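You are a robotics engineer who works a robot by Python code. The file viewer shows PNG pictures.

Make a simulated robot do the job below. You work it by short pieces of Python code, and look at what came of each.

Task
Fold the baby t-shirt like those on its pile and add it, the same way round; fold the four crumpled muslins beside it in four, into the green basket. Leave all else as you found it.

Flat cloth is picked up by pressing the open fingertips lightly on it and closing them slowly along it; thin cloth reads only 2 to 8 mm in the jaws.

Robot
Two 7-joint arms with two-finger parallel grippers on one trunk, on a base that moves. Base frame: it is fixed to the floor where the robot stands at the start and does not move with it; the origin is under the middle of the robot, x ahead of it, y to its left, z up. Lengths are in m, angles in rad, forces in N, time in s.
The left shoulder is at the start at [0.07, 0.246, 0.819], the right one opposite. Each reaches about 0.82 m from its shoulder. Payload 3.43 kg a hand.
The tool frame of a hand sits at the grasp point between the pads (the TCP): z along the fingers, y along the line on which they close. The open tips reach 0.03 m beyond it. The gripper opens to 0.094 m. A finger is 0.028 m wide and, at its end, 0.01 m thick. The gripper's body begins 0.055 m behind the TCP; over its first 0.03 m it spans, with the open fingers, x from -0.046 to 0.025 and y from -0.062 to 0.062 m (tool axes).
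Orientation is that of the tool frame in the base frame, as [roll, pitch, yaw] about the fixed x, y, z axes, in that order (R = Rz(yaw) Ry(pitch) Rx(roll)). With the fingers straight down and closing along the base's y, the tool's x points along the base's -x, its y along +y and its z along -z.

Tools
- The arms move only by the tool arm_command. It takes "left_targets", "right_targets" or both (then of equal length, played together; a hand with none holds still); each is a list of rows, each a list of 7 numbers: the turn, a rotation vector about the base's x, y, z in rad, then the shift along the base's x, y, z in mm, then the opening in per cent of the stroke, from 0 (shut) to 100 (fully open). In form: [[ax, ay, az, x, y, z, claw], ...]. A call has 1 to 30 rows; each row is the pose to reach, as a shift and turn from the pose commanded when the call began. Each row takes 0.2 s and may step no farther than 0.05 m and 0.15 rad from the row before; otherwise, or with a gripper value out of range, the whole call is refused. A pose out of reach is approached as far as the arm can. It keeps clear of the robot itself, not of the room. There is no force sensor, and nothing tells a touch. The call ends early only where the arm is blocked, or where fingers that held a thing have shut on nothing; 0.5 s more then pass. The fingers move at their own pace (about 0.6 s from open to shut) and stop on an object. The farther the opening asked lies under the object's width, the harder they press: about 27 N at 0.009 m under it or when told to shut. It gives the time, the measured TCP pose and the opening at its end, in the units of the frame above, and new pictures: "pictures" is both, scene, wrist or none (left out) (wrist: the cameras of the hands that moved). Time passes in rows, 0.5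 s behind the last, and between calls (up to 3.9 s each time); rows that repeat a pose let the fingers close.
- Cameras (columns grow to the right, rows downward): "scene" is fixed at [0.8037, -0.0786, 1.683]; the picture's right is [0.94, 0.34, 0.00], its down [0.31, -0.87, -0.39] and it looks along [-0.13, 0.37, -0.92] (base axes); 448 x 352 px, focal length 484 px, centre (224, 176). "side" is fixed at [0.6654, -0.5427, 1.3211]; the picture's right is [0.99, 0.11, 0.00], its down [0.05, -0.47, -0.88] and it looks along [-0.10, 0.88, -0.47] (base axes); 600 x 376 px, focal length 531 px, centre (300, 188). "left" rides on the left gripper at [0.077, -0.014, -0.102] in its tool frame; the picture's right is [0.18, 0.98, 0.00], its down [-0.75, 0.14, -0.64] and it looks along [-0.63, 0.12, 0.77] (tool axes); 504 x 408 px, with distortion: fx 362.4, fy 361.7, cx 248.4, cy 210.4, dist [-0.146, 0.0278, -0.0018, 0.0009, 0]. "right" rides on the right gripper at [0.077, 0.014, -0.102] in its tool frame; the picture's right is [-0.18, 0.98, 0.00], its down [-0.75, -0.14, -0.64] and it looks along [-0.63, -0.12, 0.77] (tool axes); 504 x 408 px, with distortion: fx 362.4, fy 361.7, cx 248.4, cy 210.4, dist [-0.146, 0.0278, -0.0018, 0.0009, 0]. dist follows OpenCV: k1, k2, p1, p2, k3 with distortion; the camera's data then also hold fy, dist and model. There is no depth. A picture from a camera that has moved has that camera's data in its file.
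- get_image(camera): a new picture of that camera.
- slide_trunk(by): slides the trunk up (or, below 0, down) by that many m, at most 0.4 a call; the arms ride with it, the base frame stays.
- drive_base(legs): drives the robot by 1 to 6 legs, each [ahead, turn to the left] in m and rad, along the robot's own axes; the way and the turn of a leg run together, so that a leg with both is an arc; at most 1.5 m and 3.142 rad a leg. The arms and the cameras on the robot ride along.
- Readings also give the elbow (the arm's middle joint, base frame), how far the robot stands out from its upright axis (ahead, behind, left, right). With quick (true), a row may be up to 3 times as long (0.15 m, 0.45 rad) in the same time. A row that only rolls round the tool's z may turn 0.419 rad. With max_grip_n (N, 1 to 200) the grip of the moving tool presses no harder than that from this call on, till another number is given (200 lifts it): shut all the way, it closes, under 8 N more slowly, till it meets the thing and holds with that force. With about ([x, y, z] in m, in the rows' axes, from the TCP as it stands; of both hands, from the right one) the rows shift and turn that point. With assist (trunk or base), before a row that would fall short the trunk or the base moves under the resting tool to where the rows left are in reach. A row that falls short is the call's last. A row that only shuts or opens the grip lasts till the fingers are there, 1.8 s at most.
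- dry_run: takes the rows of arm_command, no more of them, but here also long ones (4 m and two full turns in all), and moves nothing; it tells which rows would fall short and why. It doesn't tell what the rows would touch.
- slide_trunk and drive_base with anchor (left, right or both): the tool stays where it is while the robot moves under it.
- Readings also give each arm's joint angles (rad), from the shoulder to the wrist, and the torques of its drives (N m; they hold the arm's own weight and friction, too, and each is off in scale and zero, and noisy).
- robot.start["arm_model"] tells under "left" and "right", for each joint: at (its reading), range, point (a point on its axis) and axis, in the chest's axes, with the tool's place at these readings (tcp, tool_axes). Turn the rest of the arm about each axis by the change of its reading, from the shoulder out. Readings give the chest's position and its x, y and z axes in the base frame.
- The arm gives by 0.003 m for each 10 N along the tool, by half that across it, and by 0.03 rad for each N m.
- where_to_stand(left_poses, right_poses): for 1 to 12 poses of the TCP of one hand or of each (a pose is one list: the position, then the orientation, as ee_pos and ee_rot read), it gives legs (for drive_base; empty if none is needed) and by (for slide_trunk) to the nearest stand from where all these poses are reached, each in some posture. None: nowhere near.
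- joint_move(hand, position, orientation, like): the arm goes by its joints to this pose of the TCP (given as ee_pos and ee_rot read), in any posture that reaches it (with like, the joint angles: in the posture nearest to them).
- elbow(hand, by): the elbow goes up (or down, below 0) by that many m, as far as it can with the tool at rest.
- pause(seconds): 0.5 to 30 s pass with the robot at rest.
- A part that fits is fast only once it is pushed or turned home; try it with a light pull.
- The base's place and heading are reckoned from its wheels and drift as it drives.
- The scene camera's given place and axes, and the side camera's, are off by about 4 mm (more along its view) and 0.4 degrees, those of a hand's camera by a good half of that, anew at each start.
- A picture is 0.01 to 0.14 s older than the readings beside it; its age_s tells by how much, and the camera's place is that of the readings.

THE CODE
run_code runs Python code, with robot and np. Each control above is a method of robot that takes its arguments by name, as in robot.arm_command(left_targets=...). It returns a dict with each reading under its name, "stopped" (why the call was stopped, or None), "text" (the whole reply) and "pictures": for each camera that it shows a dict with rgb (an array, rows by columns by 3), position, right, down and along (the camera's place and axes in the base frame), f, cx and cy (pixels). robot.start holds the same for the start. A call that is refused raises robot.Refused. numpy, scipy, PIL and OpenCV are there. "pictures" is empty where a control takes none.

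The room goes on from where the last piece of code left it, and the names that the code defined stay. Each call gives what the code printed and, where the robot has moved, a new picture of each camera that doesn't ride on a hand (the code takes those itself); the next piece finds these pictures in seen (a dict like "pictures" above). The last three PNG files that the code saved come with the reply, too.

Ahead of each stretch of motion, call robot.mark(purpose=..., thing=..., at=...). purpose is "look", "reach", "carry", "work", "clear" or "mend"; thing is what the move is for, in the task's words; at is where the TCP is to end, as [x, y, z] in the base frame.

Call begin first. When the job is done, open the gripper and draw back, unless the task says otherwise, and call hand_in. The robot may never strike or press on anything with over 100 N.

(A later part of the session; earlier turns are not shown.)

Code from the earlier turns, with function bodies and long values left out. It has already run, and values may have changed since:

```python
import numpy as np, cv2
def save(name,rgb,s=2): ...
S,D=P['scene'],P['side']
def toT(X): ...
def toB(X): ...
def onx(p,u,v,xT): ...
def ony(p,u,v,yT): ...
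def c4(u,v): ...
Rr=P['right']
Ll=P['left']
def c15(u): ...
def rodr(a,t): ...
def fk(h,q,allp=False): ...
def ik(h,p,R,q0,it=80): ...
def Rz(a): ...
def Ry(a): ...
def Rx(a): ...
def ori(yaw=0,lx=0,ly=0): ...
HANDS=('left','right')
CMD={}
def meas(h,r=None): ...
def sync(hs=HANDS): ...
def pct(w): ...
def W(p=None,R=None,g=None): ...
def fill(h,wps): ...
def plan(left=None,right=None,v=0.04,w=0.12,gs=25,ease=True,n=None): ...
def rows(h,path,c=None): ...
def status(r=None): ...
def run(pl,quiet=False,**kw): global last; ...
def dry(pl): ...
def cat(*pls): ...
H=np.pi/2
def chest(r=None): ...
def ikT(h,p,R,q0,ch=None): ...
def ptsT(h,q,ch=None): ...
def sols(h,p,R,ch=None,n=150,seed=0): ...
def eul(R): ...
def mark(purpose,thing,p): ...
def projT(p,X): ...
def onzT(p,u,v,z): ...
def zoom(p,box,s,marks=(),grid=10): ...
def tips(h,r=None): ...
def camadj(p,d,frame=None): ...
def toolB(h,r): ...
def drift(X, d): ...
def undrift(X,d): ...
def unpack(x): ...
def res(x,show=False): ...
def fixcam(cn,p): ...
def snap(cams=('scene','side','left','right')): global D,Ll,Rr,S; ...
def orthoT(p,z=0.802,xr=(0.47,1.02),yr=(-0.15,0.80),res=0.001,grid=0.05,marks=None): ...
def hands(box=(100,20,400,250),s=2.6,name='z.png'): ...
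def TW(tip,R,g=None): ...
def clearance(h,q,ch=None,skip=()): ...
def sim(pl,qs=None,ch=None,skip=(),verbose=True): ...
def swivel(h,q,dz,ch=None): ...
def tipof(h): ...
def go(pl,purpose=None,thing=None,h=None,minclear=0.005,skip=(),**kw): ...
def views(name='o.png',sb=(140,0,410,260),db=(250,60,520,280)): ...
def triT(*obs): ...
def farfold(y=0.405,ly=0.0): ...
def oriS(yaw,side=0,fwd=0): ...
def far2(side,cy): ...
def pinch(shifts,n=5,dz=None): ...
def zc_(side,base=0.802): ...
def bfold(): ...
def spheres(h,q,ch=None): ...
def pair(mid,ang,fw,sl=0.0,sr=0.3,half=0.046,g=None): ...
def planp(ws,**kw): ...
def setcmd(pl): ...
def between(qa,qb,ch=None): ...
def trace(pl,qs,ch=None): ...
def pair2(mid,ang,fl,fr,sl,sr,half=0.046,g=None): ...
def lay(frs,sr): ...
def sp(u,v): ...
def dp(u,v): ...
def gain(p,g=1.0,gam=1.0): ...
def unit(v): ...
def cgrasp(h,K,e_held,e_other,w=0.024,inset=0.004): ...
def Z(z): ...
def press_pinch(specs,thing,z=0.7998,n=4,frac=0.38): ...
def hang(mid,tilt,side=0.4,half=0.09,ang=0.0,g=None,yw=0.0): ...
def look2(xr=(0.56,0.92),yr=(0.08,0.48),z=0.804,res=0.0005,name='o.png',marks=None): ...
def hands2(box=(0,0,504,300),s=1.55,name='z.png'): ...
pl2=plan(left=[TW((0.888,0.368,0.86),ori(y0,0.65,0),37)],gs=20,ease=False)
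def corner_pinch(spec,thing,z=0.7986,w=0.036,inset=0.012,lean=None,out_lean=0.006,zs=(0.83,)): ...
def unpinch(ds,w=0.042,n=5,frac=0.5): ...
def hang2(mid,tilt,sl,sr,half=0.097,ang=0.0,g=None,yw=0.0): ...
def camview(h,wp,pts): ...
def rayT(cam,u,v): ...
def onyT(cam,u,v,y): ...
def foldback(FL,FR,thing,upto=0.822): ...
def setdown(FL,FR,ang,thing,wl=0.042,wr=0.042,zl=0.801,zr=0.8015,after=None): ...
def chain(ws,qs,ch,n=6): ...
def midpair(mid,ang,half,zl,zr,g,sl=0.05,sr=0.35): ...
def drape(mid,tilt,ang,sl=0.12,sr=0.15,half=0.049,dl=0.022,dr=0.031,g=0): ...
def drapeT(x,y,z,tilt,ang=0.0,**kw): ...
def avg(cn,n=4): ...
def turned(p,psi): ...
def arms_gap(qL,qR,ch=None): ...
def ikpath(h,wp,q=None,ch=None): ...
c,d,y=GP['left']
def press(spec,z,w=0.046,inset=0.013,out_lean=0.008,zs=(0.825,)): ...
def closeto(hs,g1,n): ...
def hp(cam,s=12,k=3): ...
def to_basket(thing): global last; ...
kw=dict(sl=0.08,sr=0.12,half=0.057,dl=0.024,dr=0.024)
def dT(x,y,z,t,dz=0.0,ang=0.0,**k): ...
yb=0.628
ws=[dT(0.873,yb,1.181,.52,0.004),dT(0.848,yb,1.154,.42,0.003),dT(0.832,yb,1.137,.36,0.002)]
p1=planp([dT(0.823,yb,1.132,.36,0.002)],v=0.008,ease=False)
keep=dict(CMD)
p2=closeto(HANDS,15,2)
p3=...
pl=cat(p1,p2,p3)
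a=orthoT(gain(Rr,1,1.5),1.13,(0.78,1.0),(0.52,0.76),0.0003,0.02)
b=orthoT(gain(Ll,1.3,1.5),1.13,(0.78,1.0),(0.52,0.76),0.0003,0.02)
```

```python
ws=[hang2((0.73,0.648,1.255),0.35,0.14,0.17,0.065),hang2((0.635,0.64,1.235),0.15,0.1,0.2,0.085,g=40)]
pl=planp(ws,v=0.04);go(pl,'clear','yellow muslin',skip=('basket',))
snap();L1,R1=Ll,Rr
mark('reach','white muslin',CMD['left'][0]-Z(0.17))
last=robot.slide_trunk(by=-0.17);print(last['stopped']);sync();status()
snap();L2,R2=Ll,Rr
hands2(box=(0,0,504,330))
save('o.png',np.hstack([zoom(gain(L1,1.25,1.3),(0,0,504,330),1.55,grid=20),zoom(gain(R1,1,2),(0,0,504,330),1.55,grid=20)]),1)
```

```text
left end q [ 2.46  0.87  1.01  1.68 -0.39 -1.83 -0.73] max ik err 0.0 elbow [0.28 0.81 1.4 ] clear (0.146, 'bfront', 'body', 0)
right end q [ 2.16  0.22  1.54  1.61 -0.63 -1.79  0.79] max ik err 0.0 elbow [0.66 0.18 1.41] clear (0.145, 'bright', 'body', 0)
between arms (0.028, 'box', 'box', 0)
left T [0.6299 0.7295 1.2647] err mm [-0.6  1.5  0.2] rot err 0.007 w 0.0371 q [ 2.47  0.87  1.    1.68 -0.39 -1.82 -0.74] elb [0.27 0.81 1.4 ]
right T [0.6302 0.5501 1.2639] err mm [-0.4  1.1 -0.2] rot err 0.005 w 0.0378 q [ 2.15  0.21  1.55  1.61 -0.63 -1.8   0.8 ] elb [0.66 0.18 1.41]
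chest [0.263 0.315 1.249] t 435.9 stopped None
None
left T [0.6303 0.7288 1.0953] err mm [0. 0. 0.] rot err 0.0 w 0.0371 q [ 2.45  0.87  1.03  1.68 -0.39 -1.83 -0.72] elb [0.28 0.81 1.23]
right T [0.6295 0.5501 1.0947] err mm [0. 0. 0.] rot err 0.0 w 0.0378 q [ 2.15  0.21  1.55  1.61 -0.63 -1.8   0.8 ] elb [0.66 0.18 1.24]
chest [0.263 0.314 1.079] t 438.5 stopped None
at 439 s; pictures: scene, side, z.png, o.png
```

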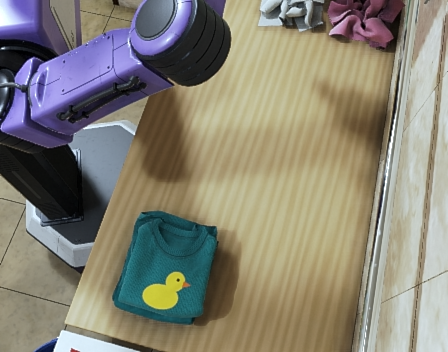

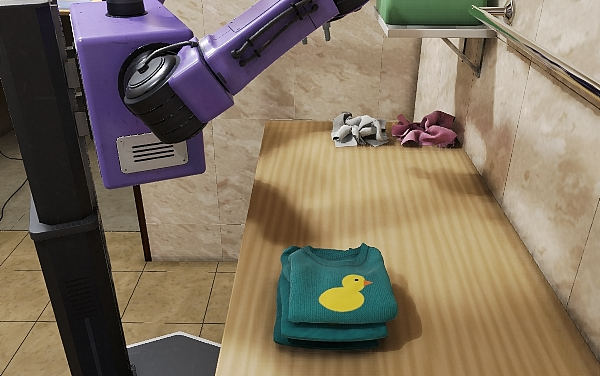

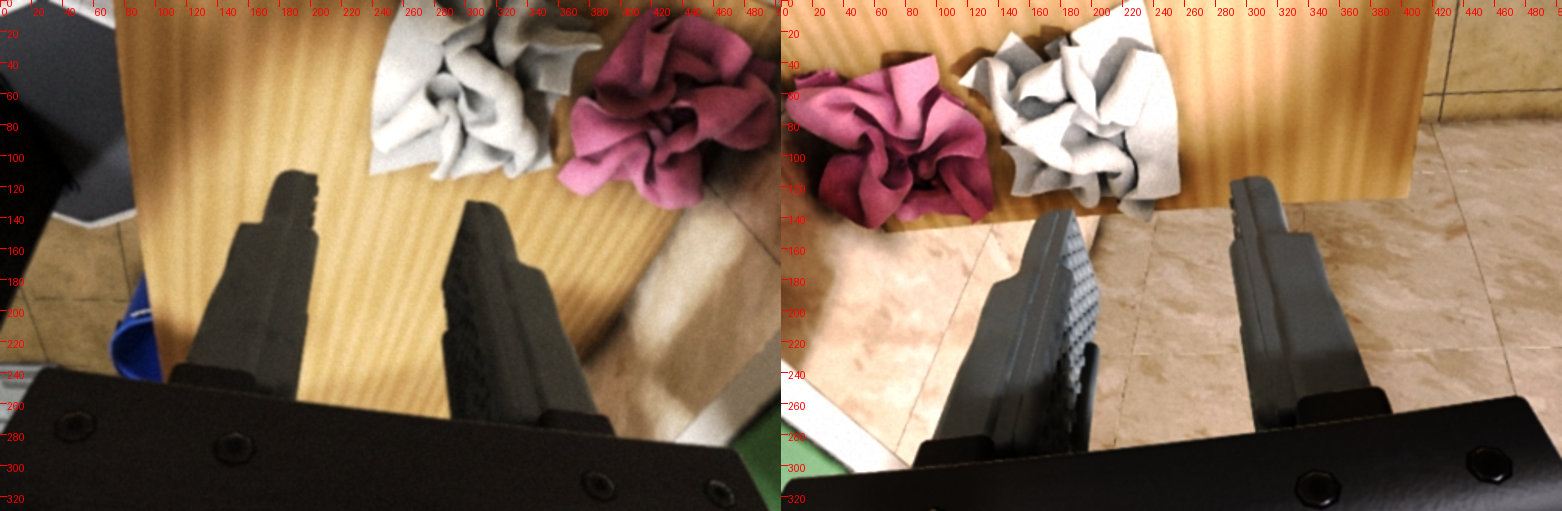

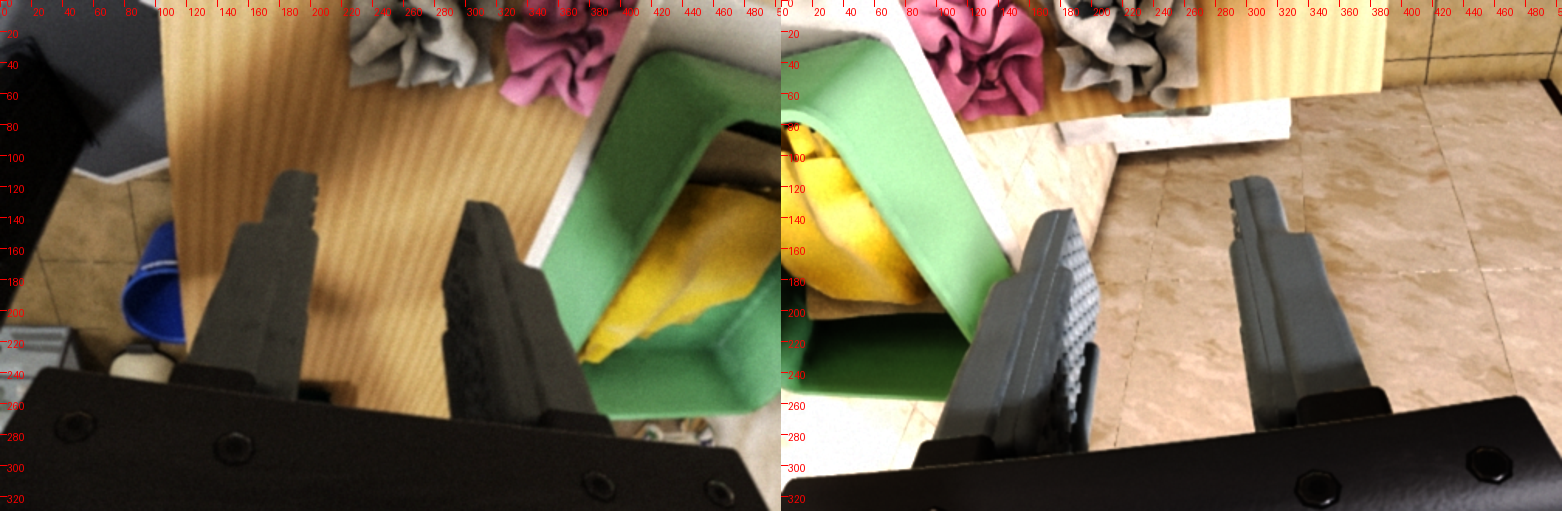

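```python
def g2(p,gam=0.7):
    q=dict(p);q['rgb']=(255*(p['rgb']/255.)**(1/gam)).astype(np.uint8);return q
save('z.png',np.hstack([zoom(g2(R2,0.6),(100,0,280,150),5.2,grid=10),zoom(g2(L2,0.7),(220,0,400,150),5.2,grid=10)]),1)
save('o.png',np.hstack([zoom(D,(320,100,400,160),11,grid=10),zoom(gain(R1,1,1.0),(170,0,290,90),7.34,grid=10)[:660]]),1)
print(R2['rgb'].shape)
```

```text
(408, 504, 3)
at 439 s; pictures: z.png, o.png
```

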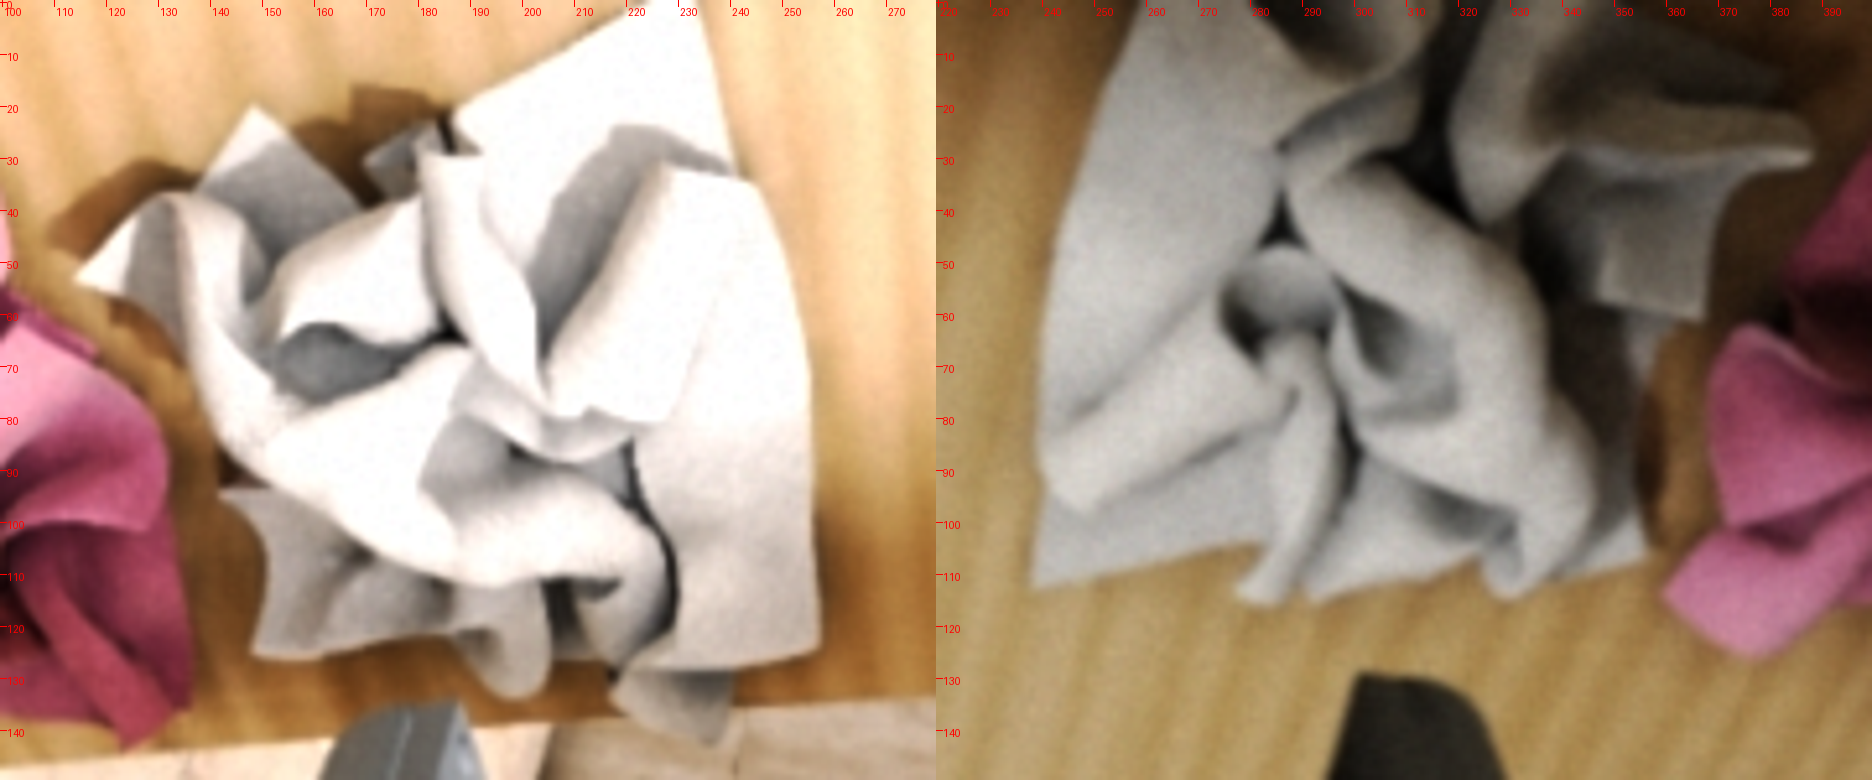

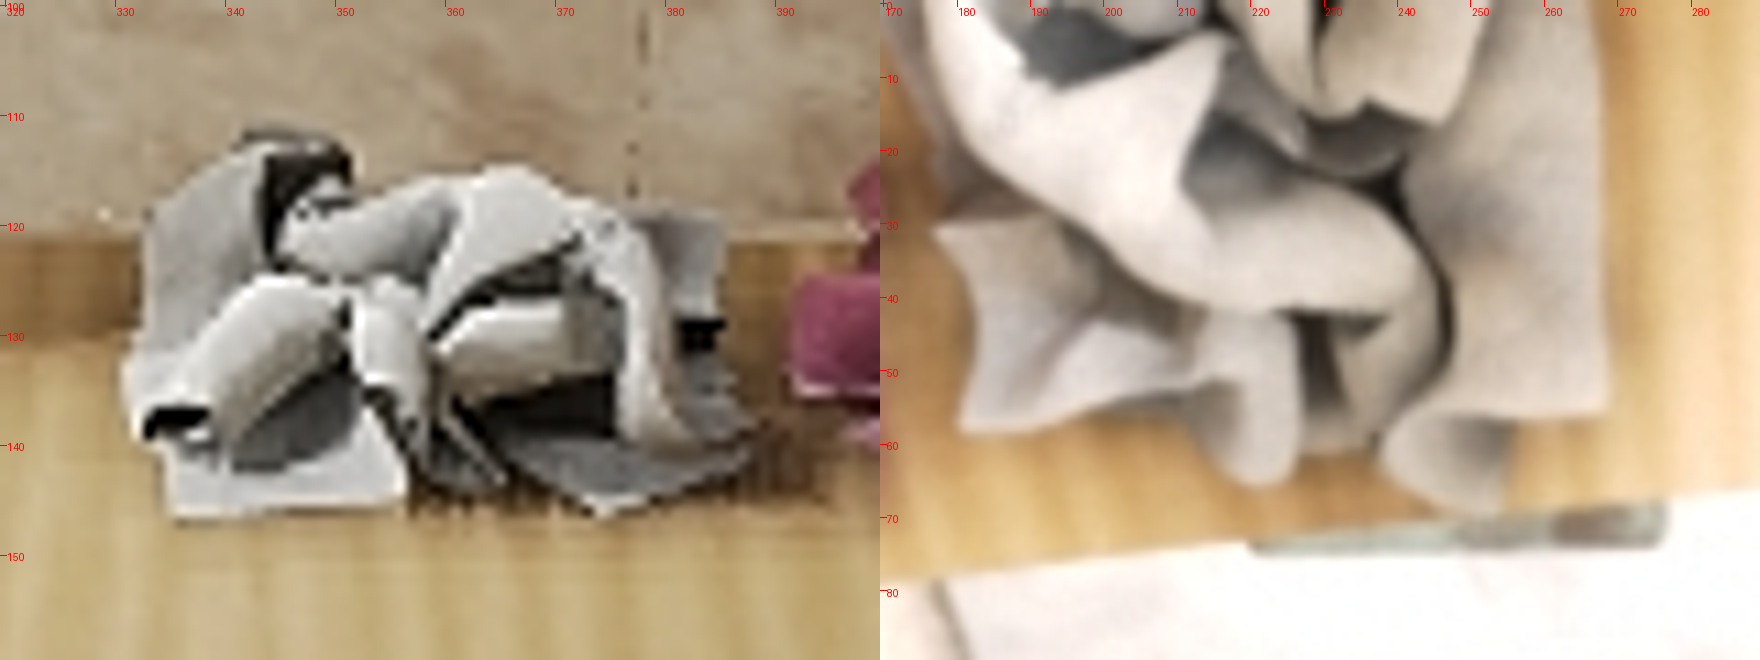

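```python
print('c2',triT((R2,257,125),(R1,268.5,55),(D,333,118.5)))
print('c2 R1R2',triT((R2,257,125),(R1,268.5,55)))
print('c1',onzT(L2,238,112,0.802),onzT(D,335,146.5,0.802),onzT(L1,226,57,0.802))
print('arch top',triT((R2,236,143),(R1,253,69),(D,343,111.5)))
print('edge pts', triT((R2,243,35),(L2,248,97),(D,333,138)))
for u,v in [(255,70),(255,100),(240,30)]: print([onzT(R2,u,v,z).round(3) for z in (0.802,0.82,0.84)])
print('far corner',triT((R2,148,124),(R1,180.5,58),(D,385,119)), triT((R2,142,94),(R1,177,30.5),(L2,367,60)))
print('tips',triT((R2,114,53),(L2,356,106),(D,388,140)),triT((R2,148,20),(D,374,146.5)))
print(onzT(R2,148,20,0.802),onzT(D,374,146.5,0.802),onzT(L2,292,115,0.802))
save('o.png',np.hstack([orthoT(g2(R2,0.6),0.815,(0.65,0.85),(0.57,0.79),0.0003,0.02),orthoT(g2(L2,0.7),0.815,(0.65,0.85),(0.57,0.79),0.0003,0.02)]),1)
```

```text
c2 (array([0.6856, 0.7375, 0.8177]), [0.0013, 0.0014, 0.0018])
c2 R1R2 (array([0.6828, 0.7314, 0.827 ]), [0.0002, 0.0002])
c1 [0.68465173 0.58522196 0.802     ] [0.68630678 0.58882973 0.802     ] [0.68489955 0.5822491  0.802     ]
arch top (array([0.7122, 0.751 , 0.8326]), [0.0017, 0.0027, 0.002])
edge pts (array([0.6839, 0.618 , 0.8158]), [0.0054, 0.0064, 0.0038])
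[array([0.678, 0.672, 0.802]), array([0.674, 0.661, 0.82 ]), array([0.67, 0.65, 0.84])]
[array([0.685, 0.712, 0.802]), array([0.681, 0.7  , 0.82 ]), array([0.676, 0.686, 0.84 ])]
[array([0.685, 0.622, 0.802]), array([0.681, 0.614, 0.82 ]), array([0.677, 0.605, 0.84 ])]
far corner (array([0.8232, 0.7187, 0.8243]), [0.0011, 0.001, 0.001]) (array([0.8174, 0.6777, 0.8159]), [0.0007, 0.0006, 0.0013])
tips (array([0.8246, 0.6184, 0.8129]), [0.006, 0.0028, 0.0087]) (array([0.7823, 0.5969, 0.7993]), [0.0007, 0.0007])
[0.78167237 0.5960107  0.802     ] [0.78072786 0.58994244 0.802     ] [0.75358645 0.58813098 0.802     ]
at 439 s; pictures: o.png
```

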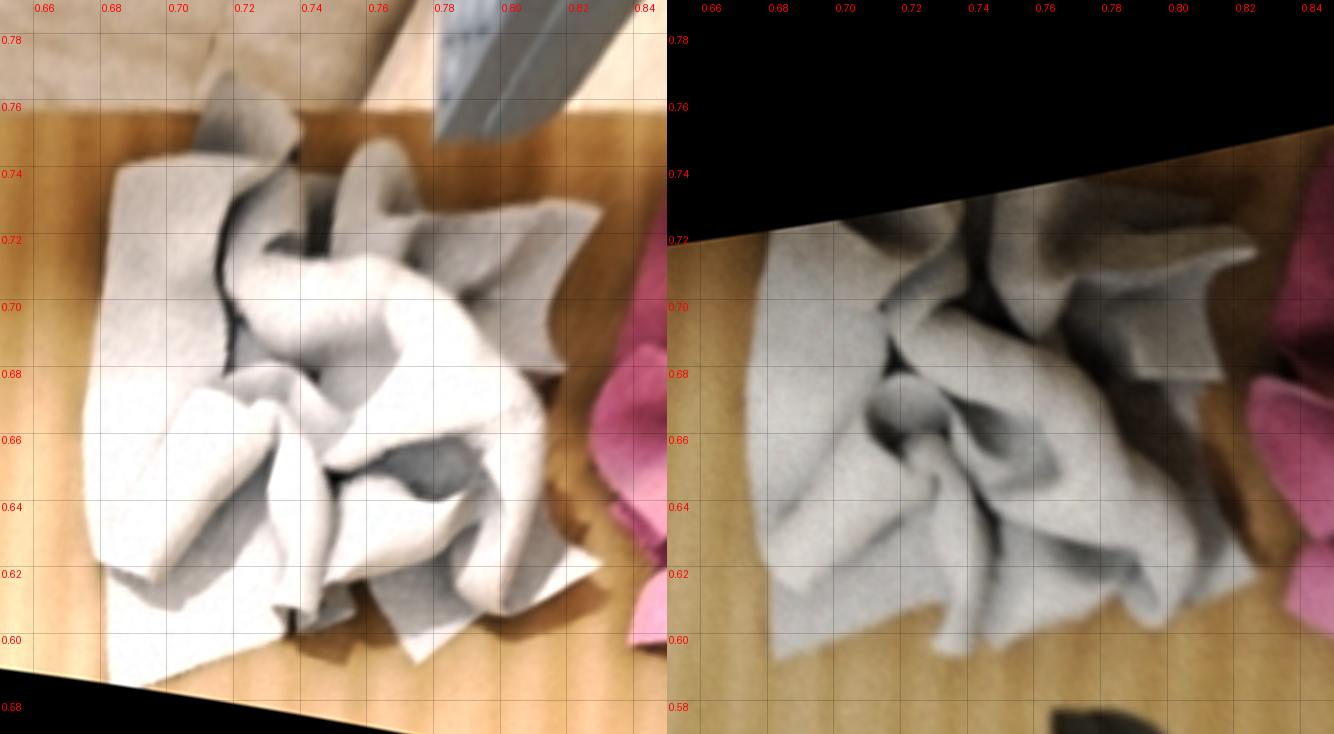

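```python
def e2(a): return np.array([np.cos(a),np.sin(a),0])
c,d,y=cgrasp('left',(0.687,0.737),e2(-H-0.26),e2(-0.26),w=0.042,inset=0.010);print(c,d,y)
cr,dr_,yr=cgrasp('right',(0.685,0.587),e2(H),e2(0.2),w=0.042,inset=0.012);print(cr,dr_,yr)
print(robot.start['arm_model']['left'].keys() if isinstance(robot.start['arm_model']['left'],dict) else '')
try: print([j['range'] for j in robot.start['arm_model']['left']['joints']])
except Exception as e: print(e)
pl=plan(left=[TW((0.68,0.715,0.95),ori(y+0.3,0.1,0),45),TW(c+Z(0.87),ori(y,0,0),45),TW(c+Z(0.8),ori(y,0,0),45)],right=[TW((0.63,0.52,1.0),ori(H+0.4,0.1,0.2),45),TW((0.65,0.5,0.93),ori(yr,0.0,0.15),45),TW((0.66,0.5,0.9),ori(yr,0.0,0.15),45)])
_,Q=sim(pl)
pl2=plan(left=[TW((0.68,0.715,0.95),ori(y+0.3,0.1,0),45),TW(c+Z(0.87),ori(y,0,0),45),TW((0.68,0.76,0.93),ori(y+0.4,0,-0.2),45)],right=[TW((0.63,0.52,1.0),ori(H+0.4,0.1,0.2),45),TW((0.65,0.5,0.93),ori(yr,0.0,0.15),45),TW(cr+Z(0.8),ori(yr,0.0,0.0),45)])
_,Q=sim(pl2)
```

```text
Traceback (most recent call last):
  File "code177", line 2, in <module>
    c,d,y=cgrasp('left',(0.687,0.737),e2(-H-0.26),e2(-0.26),w=0.042,inset=0.010);print(c,d,y)
          ~~~~~~^^^^^^^^^^^^^^^^^^^^^^^^^^^^^^^^^^^^^^^^^^^^^^^^^^^^^^^^^^^^^^^^
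  File "code72", line 9, in cgrasp
    return np.array([K[0],K[1],0])+d*(inset+w/2),d,yaw
           ~~~~~~~~~~~~~~~~~~~~~~~^~~~~~~~~~~~~~
ValueError: operands could not be broadcast together with shapes (3,) (4,)
at 439 s; pictures: none, as the robot has not moved
```

```python
def e2(a): return np.array([np.cos(a),np.sin(a)])
c,d,y=cgrasp('left',(0.687,0.737),e2(-H-0.26),e2(-0.26),w=0.042,inset=0.010);print(c,d,y)
cr,dr_,yr=cgrasp('right',(0.685,0.587),e2(H),e2(0.2),w=0.042,inset=0.012);print(cr,dr_,yr)
am=robot.start['arm_model']['left']
try: print([j['range'] for j in am['joints']])
except Exception as e: print(str(am)[:900])
pl=plan(left=[TW((0.68,0.715,0.95),ori(y+0.3,0.1,0),45),TW(c+Z(0.87),ori(y,0,0),45),TW(c+Z(0.8),ori(y,0,0),45)],right=[TW((0.63,0.52,1.0),ori(H+0.4,0.1,0.2),45),TW((0.65,0.5,0.93),ori(yr,0.0,0.15),45),TW((0.66,0.5,0.9),ori(yr,0.0,0.15),45)])
_,Q=sim(pl)
pl2=plan(left=[TW((0.68,0.715,0.95),ori(y+0.3,0.1,0),45),TW(c+Z(0.87),ori(y,0,0),45),TW((0.68,0.76,0.93),ori(y+0.4,0,-0.2),45)],right=[TW((0.63,0.52,1.0),ori(H+0.4,0.1,0.2),45),TW((0.65,0.5,0.93),ori(yr,0.0,0.15),45),TW(cr+Z(0.8),ori(yr,0.0,0.0),45)])
_,Q=sim(pl2)
```

```text
[0.70254828 0.71018115 0.        ] [ 0.50155751 -0.86512431  0.        ] -2.616194490192345
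[0.70588838 0.61254751 0.        ] [0.63298131 0.77416708 0.        ] 2.4561944901923454
{'at': [2.8482, -0.31468, -0.68731, 1.3645, 1.1671, -2.13593, 0.17418], 'range': [[-1.15192, 2.96706], [-0.40143, 2.56563], [-2.56563, 2.56563], [0.03491, 2.51327], [-2.86234, 2.86234], [-2.86234, 2.86234], [-3.00197, 3.00197]], 'point': [[0.0699, 0.1771, 0.0001], [0.0699, 0.2463, 0.0001], [0.0938, 0.2194, 0.0791], [0.1732, 0.1745, 0.2626], [0.2658, 0.2183, 0.3055], [0.456, 0.3382, 0.34], [0.456, 0.3383, 0.285]], 'axis': [[0.0, -1.0, 0.0], [-0.9573, 0.0, 0.2892], [-0.275, 0.3095, -0.9103], [-0.5382, 0.735, 0.4125], [-0.8361, -0.5271, -0.1517], [-0.1508, -0.8533, 0.4991], [0.0004, -0.0013, 1.0]], 'slides': [False, False, False, False, False, False, False], 'tcp': [0.4559, 0.3384, 0.15], 'tool_axes': [[-1.0, 0.0012, 0.0004], [0.0012, 1.0, 0.0013], [-0.0004, 0.0013, -1.0]]}
left end q [ 1.76  0.64  1.14  1.5  -0.95 -1.51 -1.79] max ik err 0.0 elbow [0.39 0.8  1.11] clear (0.018, 'basket', 'wrist', 10)
right end q [ 1.65  0.44  1.6   1.85 -0.98 -1.77 -0.08] max ik err 0.0002 elbow [0.72 0.14 1.1 ] clear (0.066, 'shelf', 'wrist', 13)
between arms (0.093, 'box', 'box', 0)
left end q [ 1.99  0.79  1.14  1.41 -0.51 -1.78 -1.54] max ik err 0.0001 elbow [0.34 0.82 1.16] clear (0.015, 'basket', 'wrist', 11)
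right end q [ 1.48 -0.09  1.52  1.03 -1.07 -1.79 -0.36] max ik err 0.0002 elbow [0.66 0.28 1.05] clear (0.018, 'heaps', 'body', 16)
between arms (0.049, 'body', 'wrist', 16)
at 439 s; pictures: none, as the robot has not moved
```

```python
pp=np.array([0.865,0.5])
RLc=ori(y,*(0.04*pp-0.006*d[:2]))
print(RLc[:,2])
pl=plan(left=[TW((0.675,0.715,0.96),ori(y+0.3,0.12,0.03),45),TW(c+[-0.004,0.002,0.87],RLc,45)],right=[TW((0.635,0.53,0.99),ori(H+0.45,0.12,0.18),45),TW((0.66,0.535,0.90),ori(yr-0.1,0.1,0.15),45)])
go(pl,'reach','white muslin',h='left',skip=('heaps',))
snap();L3,R3=Ll,Rr
save('z.png',np.hstack([zoom(gain(Ll,1.0,1.0),(0,0,504,330),1.55,grid=20),zoom(g2(Rr,0.8),(0,0,504,330),1.55,grid=20)]),1)
```

```text
[ 0.03158206  0.02518389 -0.99918384]
left end q [ 1.9   0.68  1.16  1.57 -0.86 -1.62 -1.72] max ik err 0.0002 elbow [0.38 0.81 1.15] clear (0.027, 'shelf', 'cam', 8)
right end q [ 1.7   0.31  1.55  1.77 -1.05 -1.75  0.06] max ik err 0.0002 elbow [0.71 0.17 1.11] clear (0.077, 'shelf', 'body', 9)
between arms (0.062, 'body', 'body', 10)
left T [0.6969 0.7113 0.899 ] err mm [-0.7 -0.1 -1. ] rot err 0.003 w 0.0432 q [ 1.92  0.68  1.13  1.58 -0.86 -1.61 -1.73] elb [0.38 0.81 1.15]
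right T [0.6578 0.5305 0.9292] err mm [ 0.8 -0.  -0.3] rot err 0.007 w 0.041 q [ 1.7   0.31  1.55  1.76 -1.04 -1.75  0.05] elb [0.71 0.17 1.12]
chest [0.263 0.314 1.078] t 441.3 stopped None
at 441 s; pictures: scene, side, z.png
```

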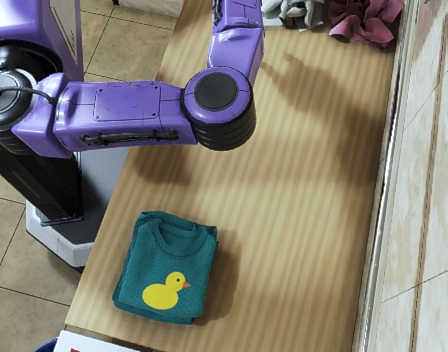

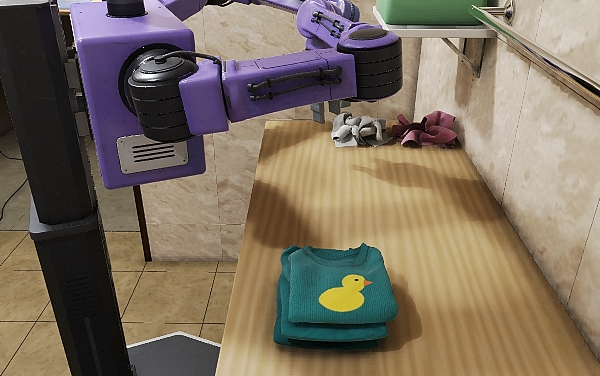

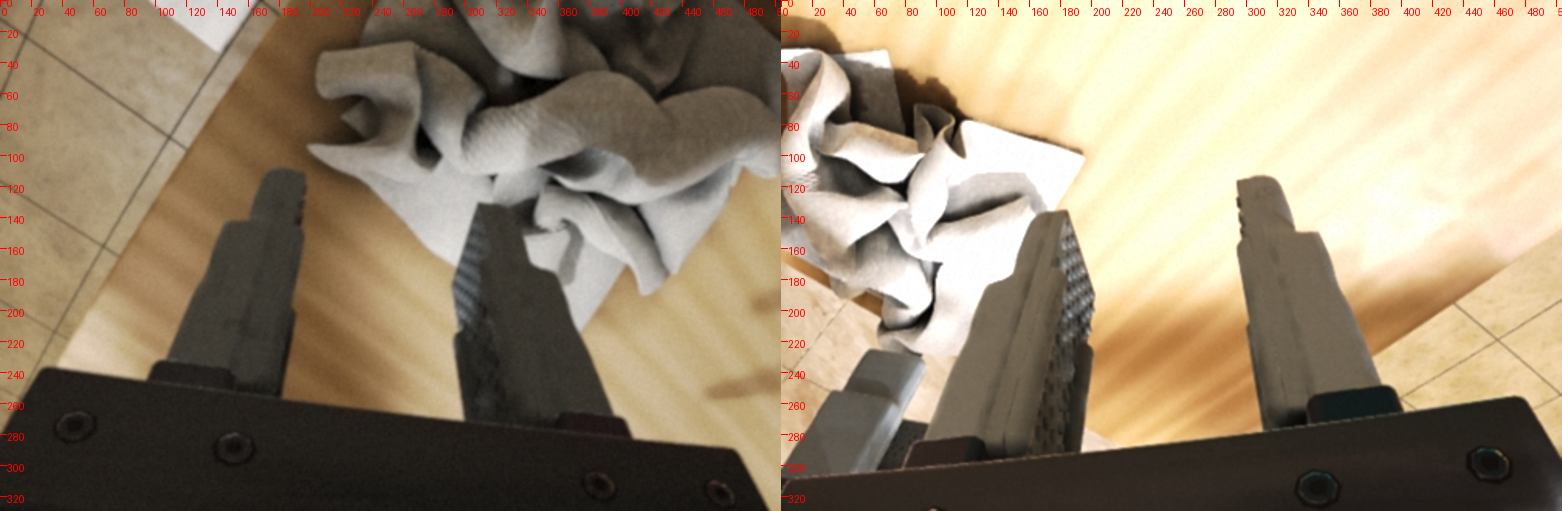

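```python
pts=[np.array([0.6856,0.7375,0.8177]),np.array([0.6828,0.7314,0.827]),np.array([0.7122,0.751,0.8326])]
for p in pts: print(projT(L3,p),projT(R3,p))
save('z.png',zoom(gain(L3,1.2,1.0),(180,10,400,220),4.4,grid=10),1)
save('o.png',zoom(g2(R3,0.6),(20,50,210,250),4.6,grid=10),1)
print(triT((L3,198,94),(R2,257,125),(R1,268.5,55),(D,333,118.5)))
```

```text
[196.13342279  90.60303519] [116.60235732 227.76737156]
[200.23562116 108.04126991] [117.27997176 233.2970752 ]
[203.18728881  39.58920365] [ 79.66865448 232.6253339 ]
(array([0.6853, 0.7363, 0.8188]), [0.0005, 0.0016, 0.0011, 0.0021])
at 441 s; pictures: z.png, o.png
```

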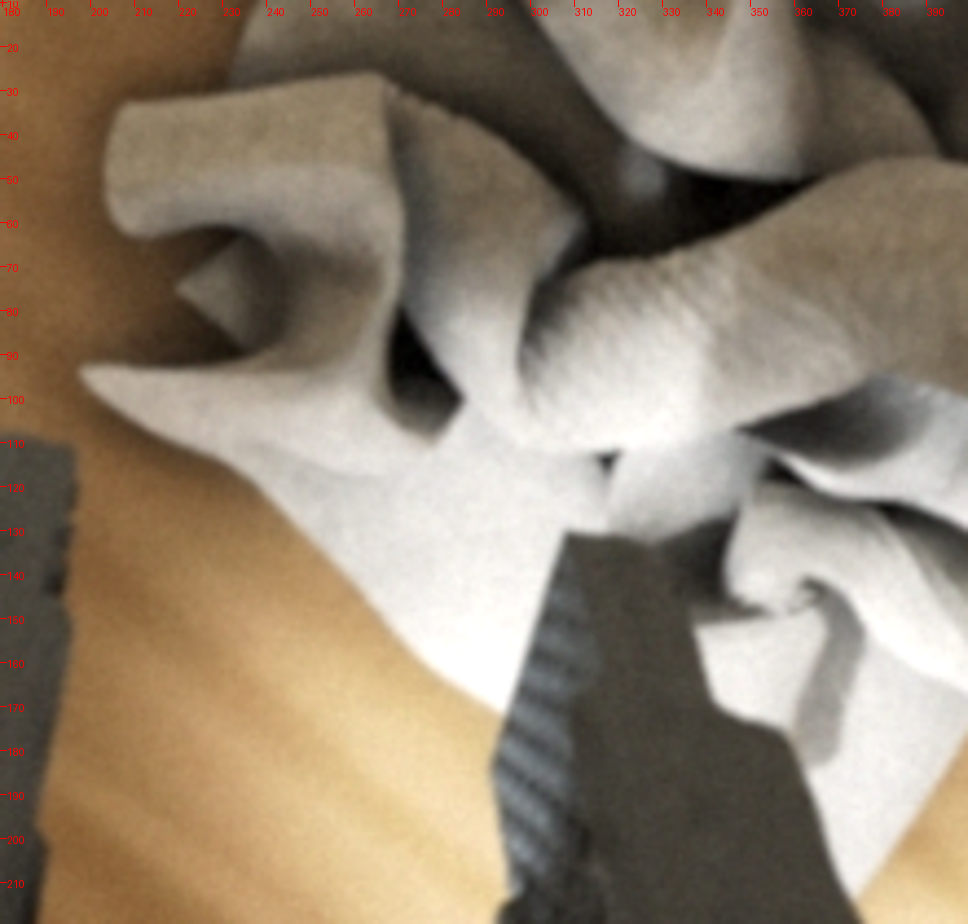

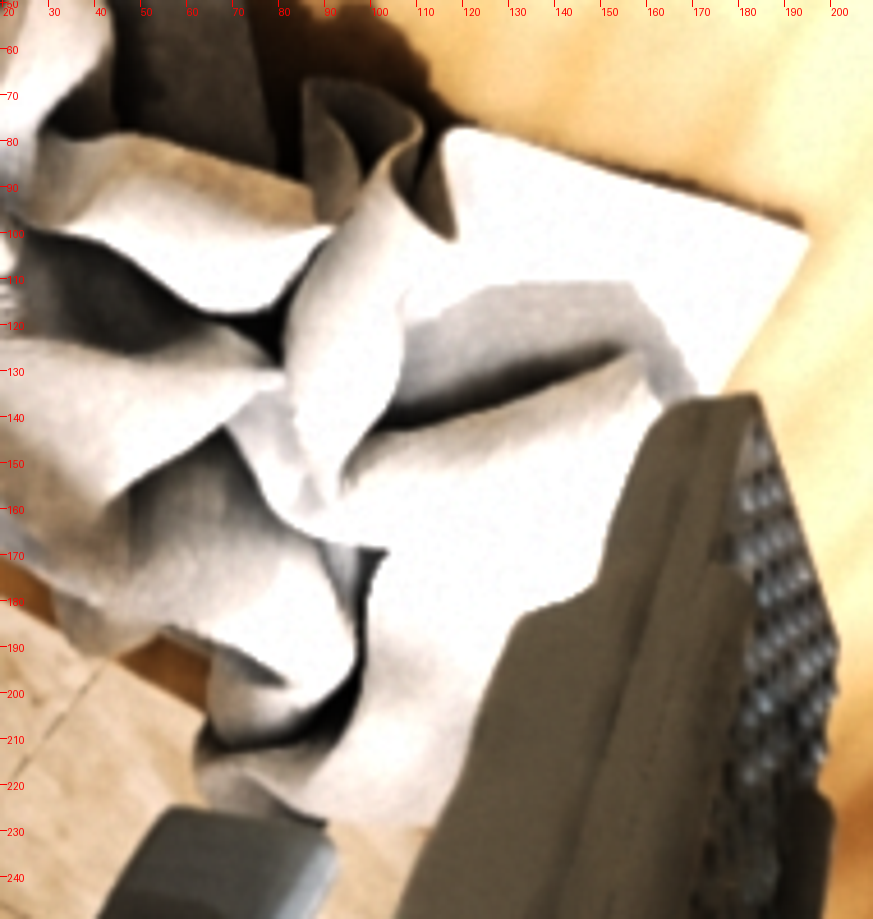

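```python
c,d,y=cgrasp('left',(0.687,0.7365),e2(-H-0.40),e2(-0.40),w=0.042,inset=0.013);print(c,d,y)
pp=np.array([-d[1],d[0]])
RLc=ori(y,*(0.03*pp-0.006*d[:2]));g=0.042/0.00094
p1=plan(left=[TW(c+Z(0.845),RLc,g),TW(c+Z(0.807),RLc,g)],v=0.02)
keep=dict(CMD);setcmd(p1)
p2=plan(left=[TW(c+Z(0.7992),RLc)],v=0.005,ease=False);CMD.update(keep)
go(cat(p1,p2),'reach','white muslin',h='left',skip=('heaps',))
snap();L4,R4=Ll,Rr
save('z.png',np.hstack([zoom(gain(Ll,1.0,1.0),(0,0,504,330),1.55,grid=20),zoom(g2(Rr,0.8),(0,0,504,330),1.55,grid=20)]),1)
```

```text
[0.69978156 0.70499394 0.        ] [ 0.37592812 -0.92664883  0.        ] -2.7561944901923447
left end q [ 1.77  0.65  1.13  1.55 -1.   -1.48 -1.89] max ik err 0.0 elbow [0.39 0.81 1.12] clear (0.028, 'shelf', 'wrist', 0)
left T [0.6987 0.7048 0.8314] err mm [-0.3  0.3  2.2] rot err 0.005 w 0.0419 q [ 1.78  0.65  1.13  1.56 -1.   -1.48 -1.89] elb [0.39 0.81 1.12]
right T [0.6568 0.5302 0.9292] err mm [-0.2 -0.3 -0.3] rot err 0.007 w 0.041 q [ 1.7   0.31  1.55  1.77 -1.04 -1.75  0.06] elb [0.71 0.17 1.12]
chest [0.262 0.314 1.079] t 443.1 stopped None
at 443 s; pictures: scene, side, z.png
```

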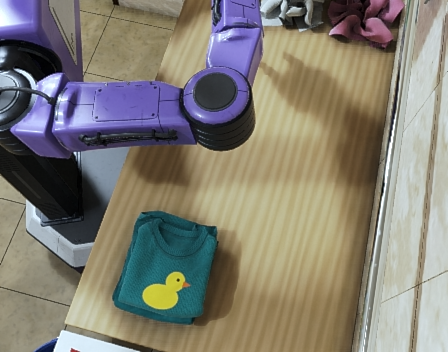

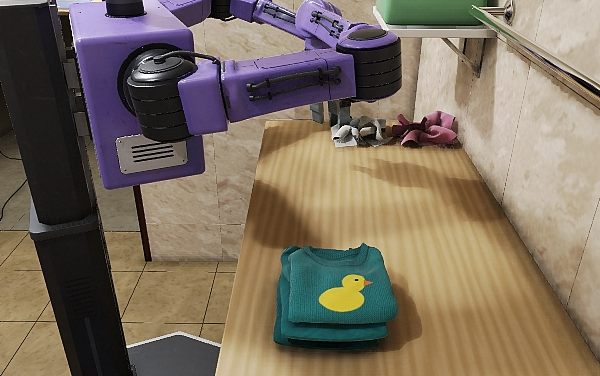

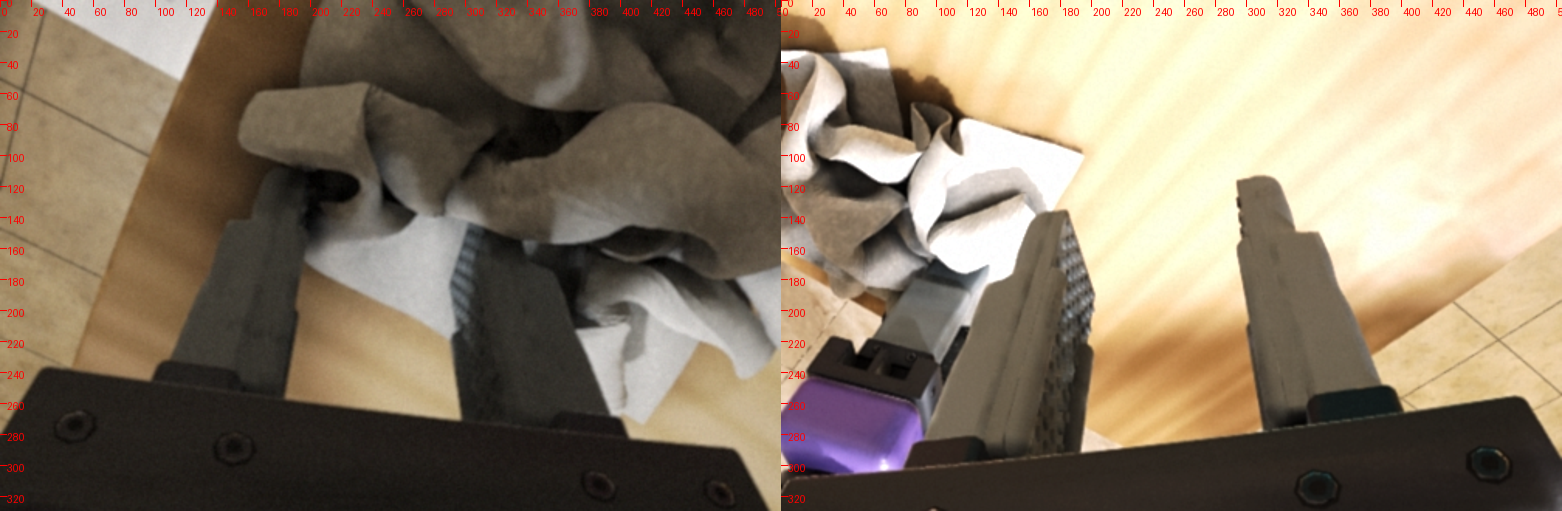

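```python
go(closeto(['left'],0,9),'reach','white muslin',h='left',skip=('heaps',))
snap()
save('z.png',np.hstack([zoom(gain(Ll,1.0,1.0),(0,0,504,330),1.55,grid=20),zoom(g2(Rr,0.8),(0,0,504,330),1.55,grid=20)]),1)
```

```text
left end q [ 1.77  0.65  1.13  1.55 -1.   -1.48 -1.89] max ik err 0.0 elbow [0.39 0.81 1.12] clear (0.048, 'shelf', 'wrist', 0)
left T [0.699  0.7043 0.8312] err mm [-0.  -0.2  2. ] rot err 0.004 w 0.0026 q [ 1.78  0.65  1.13  1.55 -0.99 -1.48 -1.89] elb [0.39 0.81 1.12]
right T [0.657  0.5299 0.9293] err mm [-0.  -0.6 -0.2] rot err 0.007 w 0.041 q [ 1.7   0.31  1.55  1.77 -1.04 -1.75  0.06] elb [0.71 0.17 1.12]
chest [0.262 0.314 1.078] t 451.0 stopped None
at 451 s; pictures: scene, side, z.png
```

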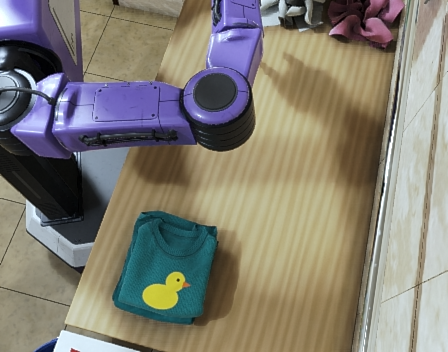

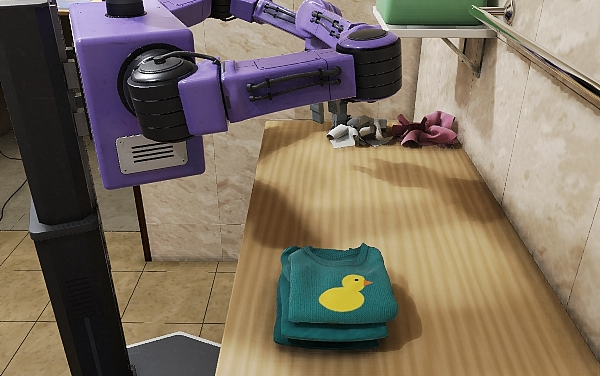

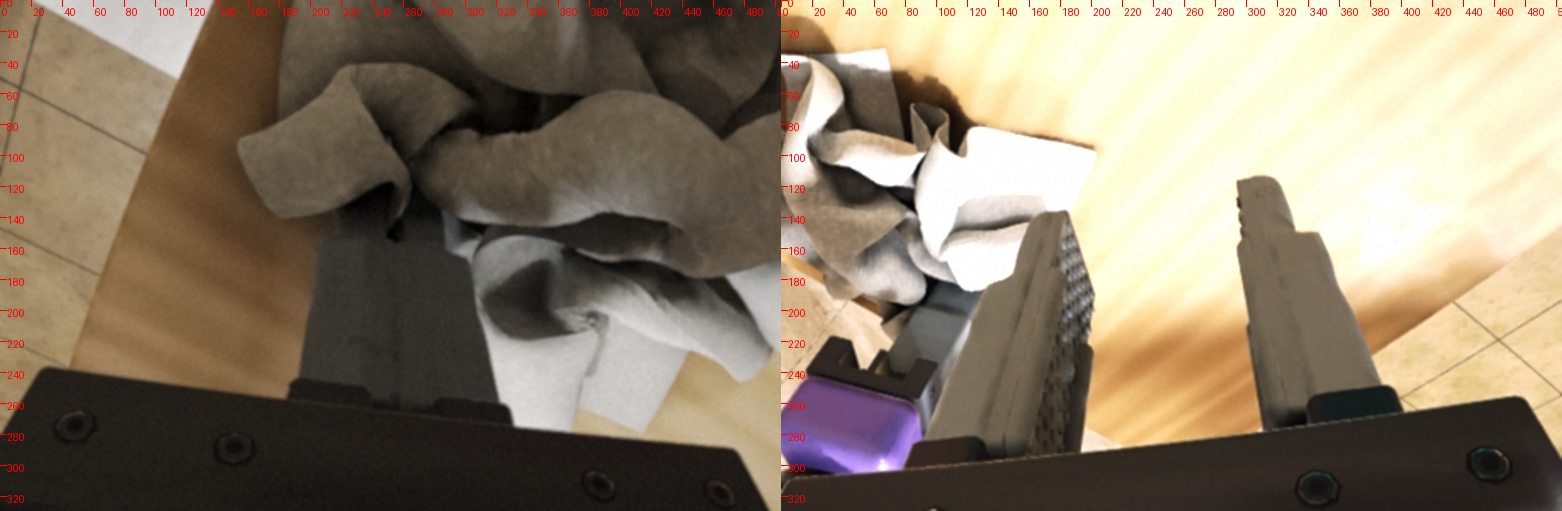

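```python
pl=plan(left=[TW((0.695,0.712,0.84),ori(y+0.05,0.05,0),0),TW((0.68,0.745,0.92),ori(-H-0.75,0.1,-0.2),0)],right=[TW((0.668,0.55,0.88),ori(yr-0.05,0.08,0.1),45),TW((0.68,0.575,0.86),ori(yr,0.05,0.05),45)],v=0.025)
go(pl,'work','white muslin',h='left',skip=('heaps',))
snap()
save('z.png',np.hstack([zoom(gain(Ll,1.0,1.0),(0,0,504,330),1.55,grid=20),zoom(g2(Rr,0.8),(0,0,504,330),1.55,grid=20)]),1)
save('o.png',zoom(D,(280,40,420,170),6,grid=10),1)
```

```text
left end q [ 1.98  0.87  1.17  1.56 -0.64 -1.62 -1.65] max ik err 0.0 elbow [0.33 0.83 1.15] clear (0.04, 'shelf', 'wrist', 1)
right end q [ 1.61  0.11  1.52  1.43 -1.02 -1.8  -0.16] max ik err 0.0002 elbow [0.69 0.23 1.09] clear (0.05, 'shelf', 'fore', 5)
between arms (0.039, 'body', 'body', 1)
left T [0.6765 0.7511 0.9488] err mm [-0.6  0.2 -0.5] rot err 0.005 w 0.0026 q [ 1.96  0.88  1.2   1.57 -0.66 -1.63 -1.63] elb [0.32 0.83 1.15]
right T [0.6792 0.5735 0.8893] err mm [ 0.7  0.  -0.6] rot err 0.007 w 0.041 q [ 1.63  0.12  1.51  1.43 -1.   -1.79 -0.17] elb [0.69 0.23 1.09]
chest [0.263 0.314 1.079] t 452.8 stopped None
at 453 s; pictures: scene, side, z.png, o.png
```

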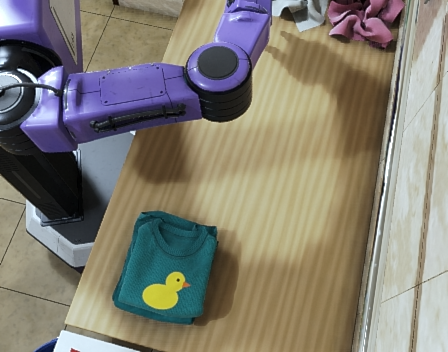

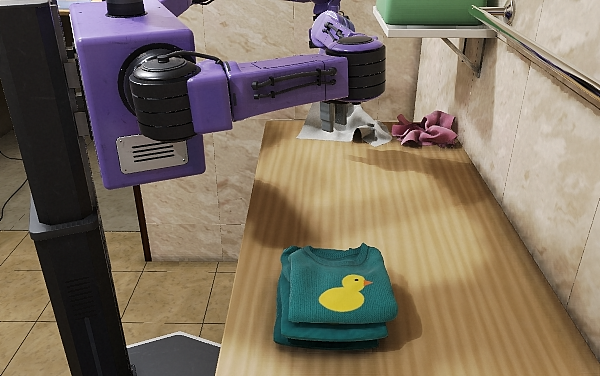

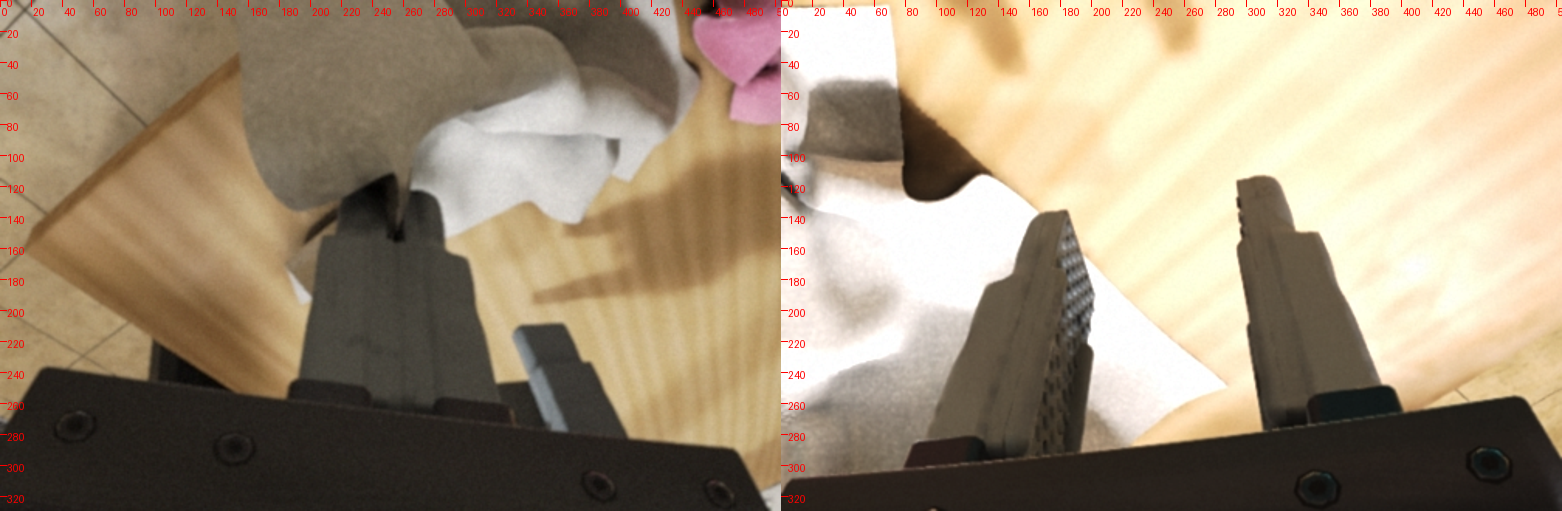

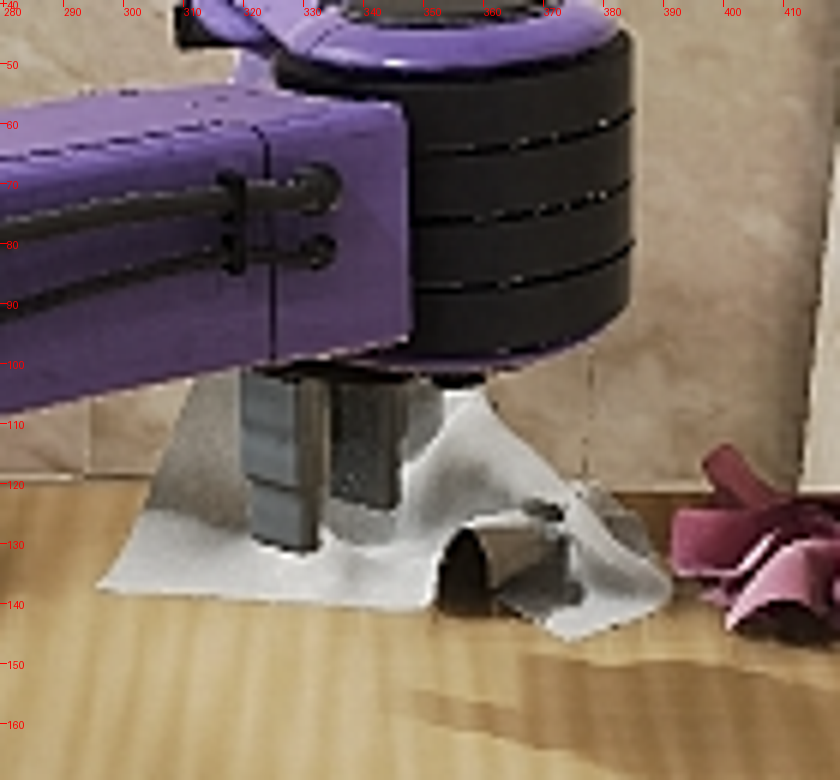

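```python
print(onzT(Rr,288,247,0.802),onzT(D,296,137.3,0.802),triT((Rr,288,247),(D,296,137.3)))
print('edge -y',onzT(Rr,200,168,0.802),onzT(Rr,133,112,0.802),onzT(D,350,141,0.802))
print('edge held',onzT(Rr,250,265,0.802),onzT(Rr,228,286,0.802),onzT(D,303,124,0.802),onzT(Ll,193,194,0.802))
save('o.png',np.hstack([orthoT(g2(Rr,0.6),0.802,(0.55,0.76),(0.56,0.76),0.0003,0.02),orthoT(D,0.802,(0.55,0.76),(0.56,0.76),0.0003,0.02)]),1)
save('z.png',zoom(gain(Ll,1.4,1.0),(130,60,330,260),4.4,grid=10),1)
```

```text
[0.58652726 0.643941   0.802     ] [0.59081431 0.64518996 0.802     ] (array([0.5901, 0.6409, 0.8048]), [0.0013, 0.0013])
edge -y [0.67448905 0.63122037 0.802     ] [0.72581748 0.62596794 0.802     ] [0.72502739 0.62311532 0.802     ]
edge held [0.59351235 0.67862136 0.802     ] [0.58933914 0.71176552 0.802     ] [0.60779216 0.73699165 0.802     ] [0.58712487 0.6463571  0.802     ]
at 453 s; pictures: o.png, z.png
```

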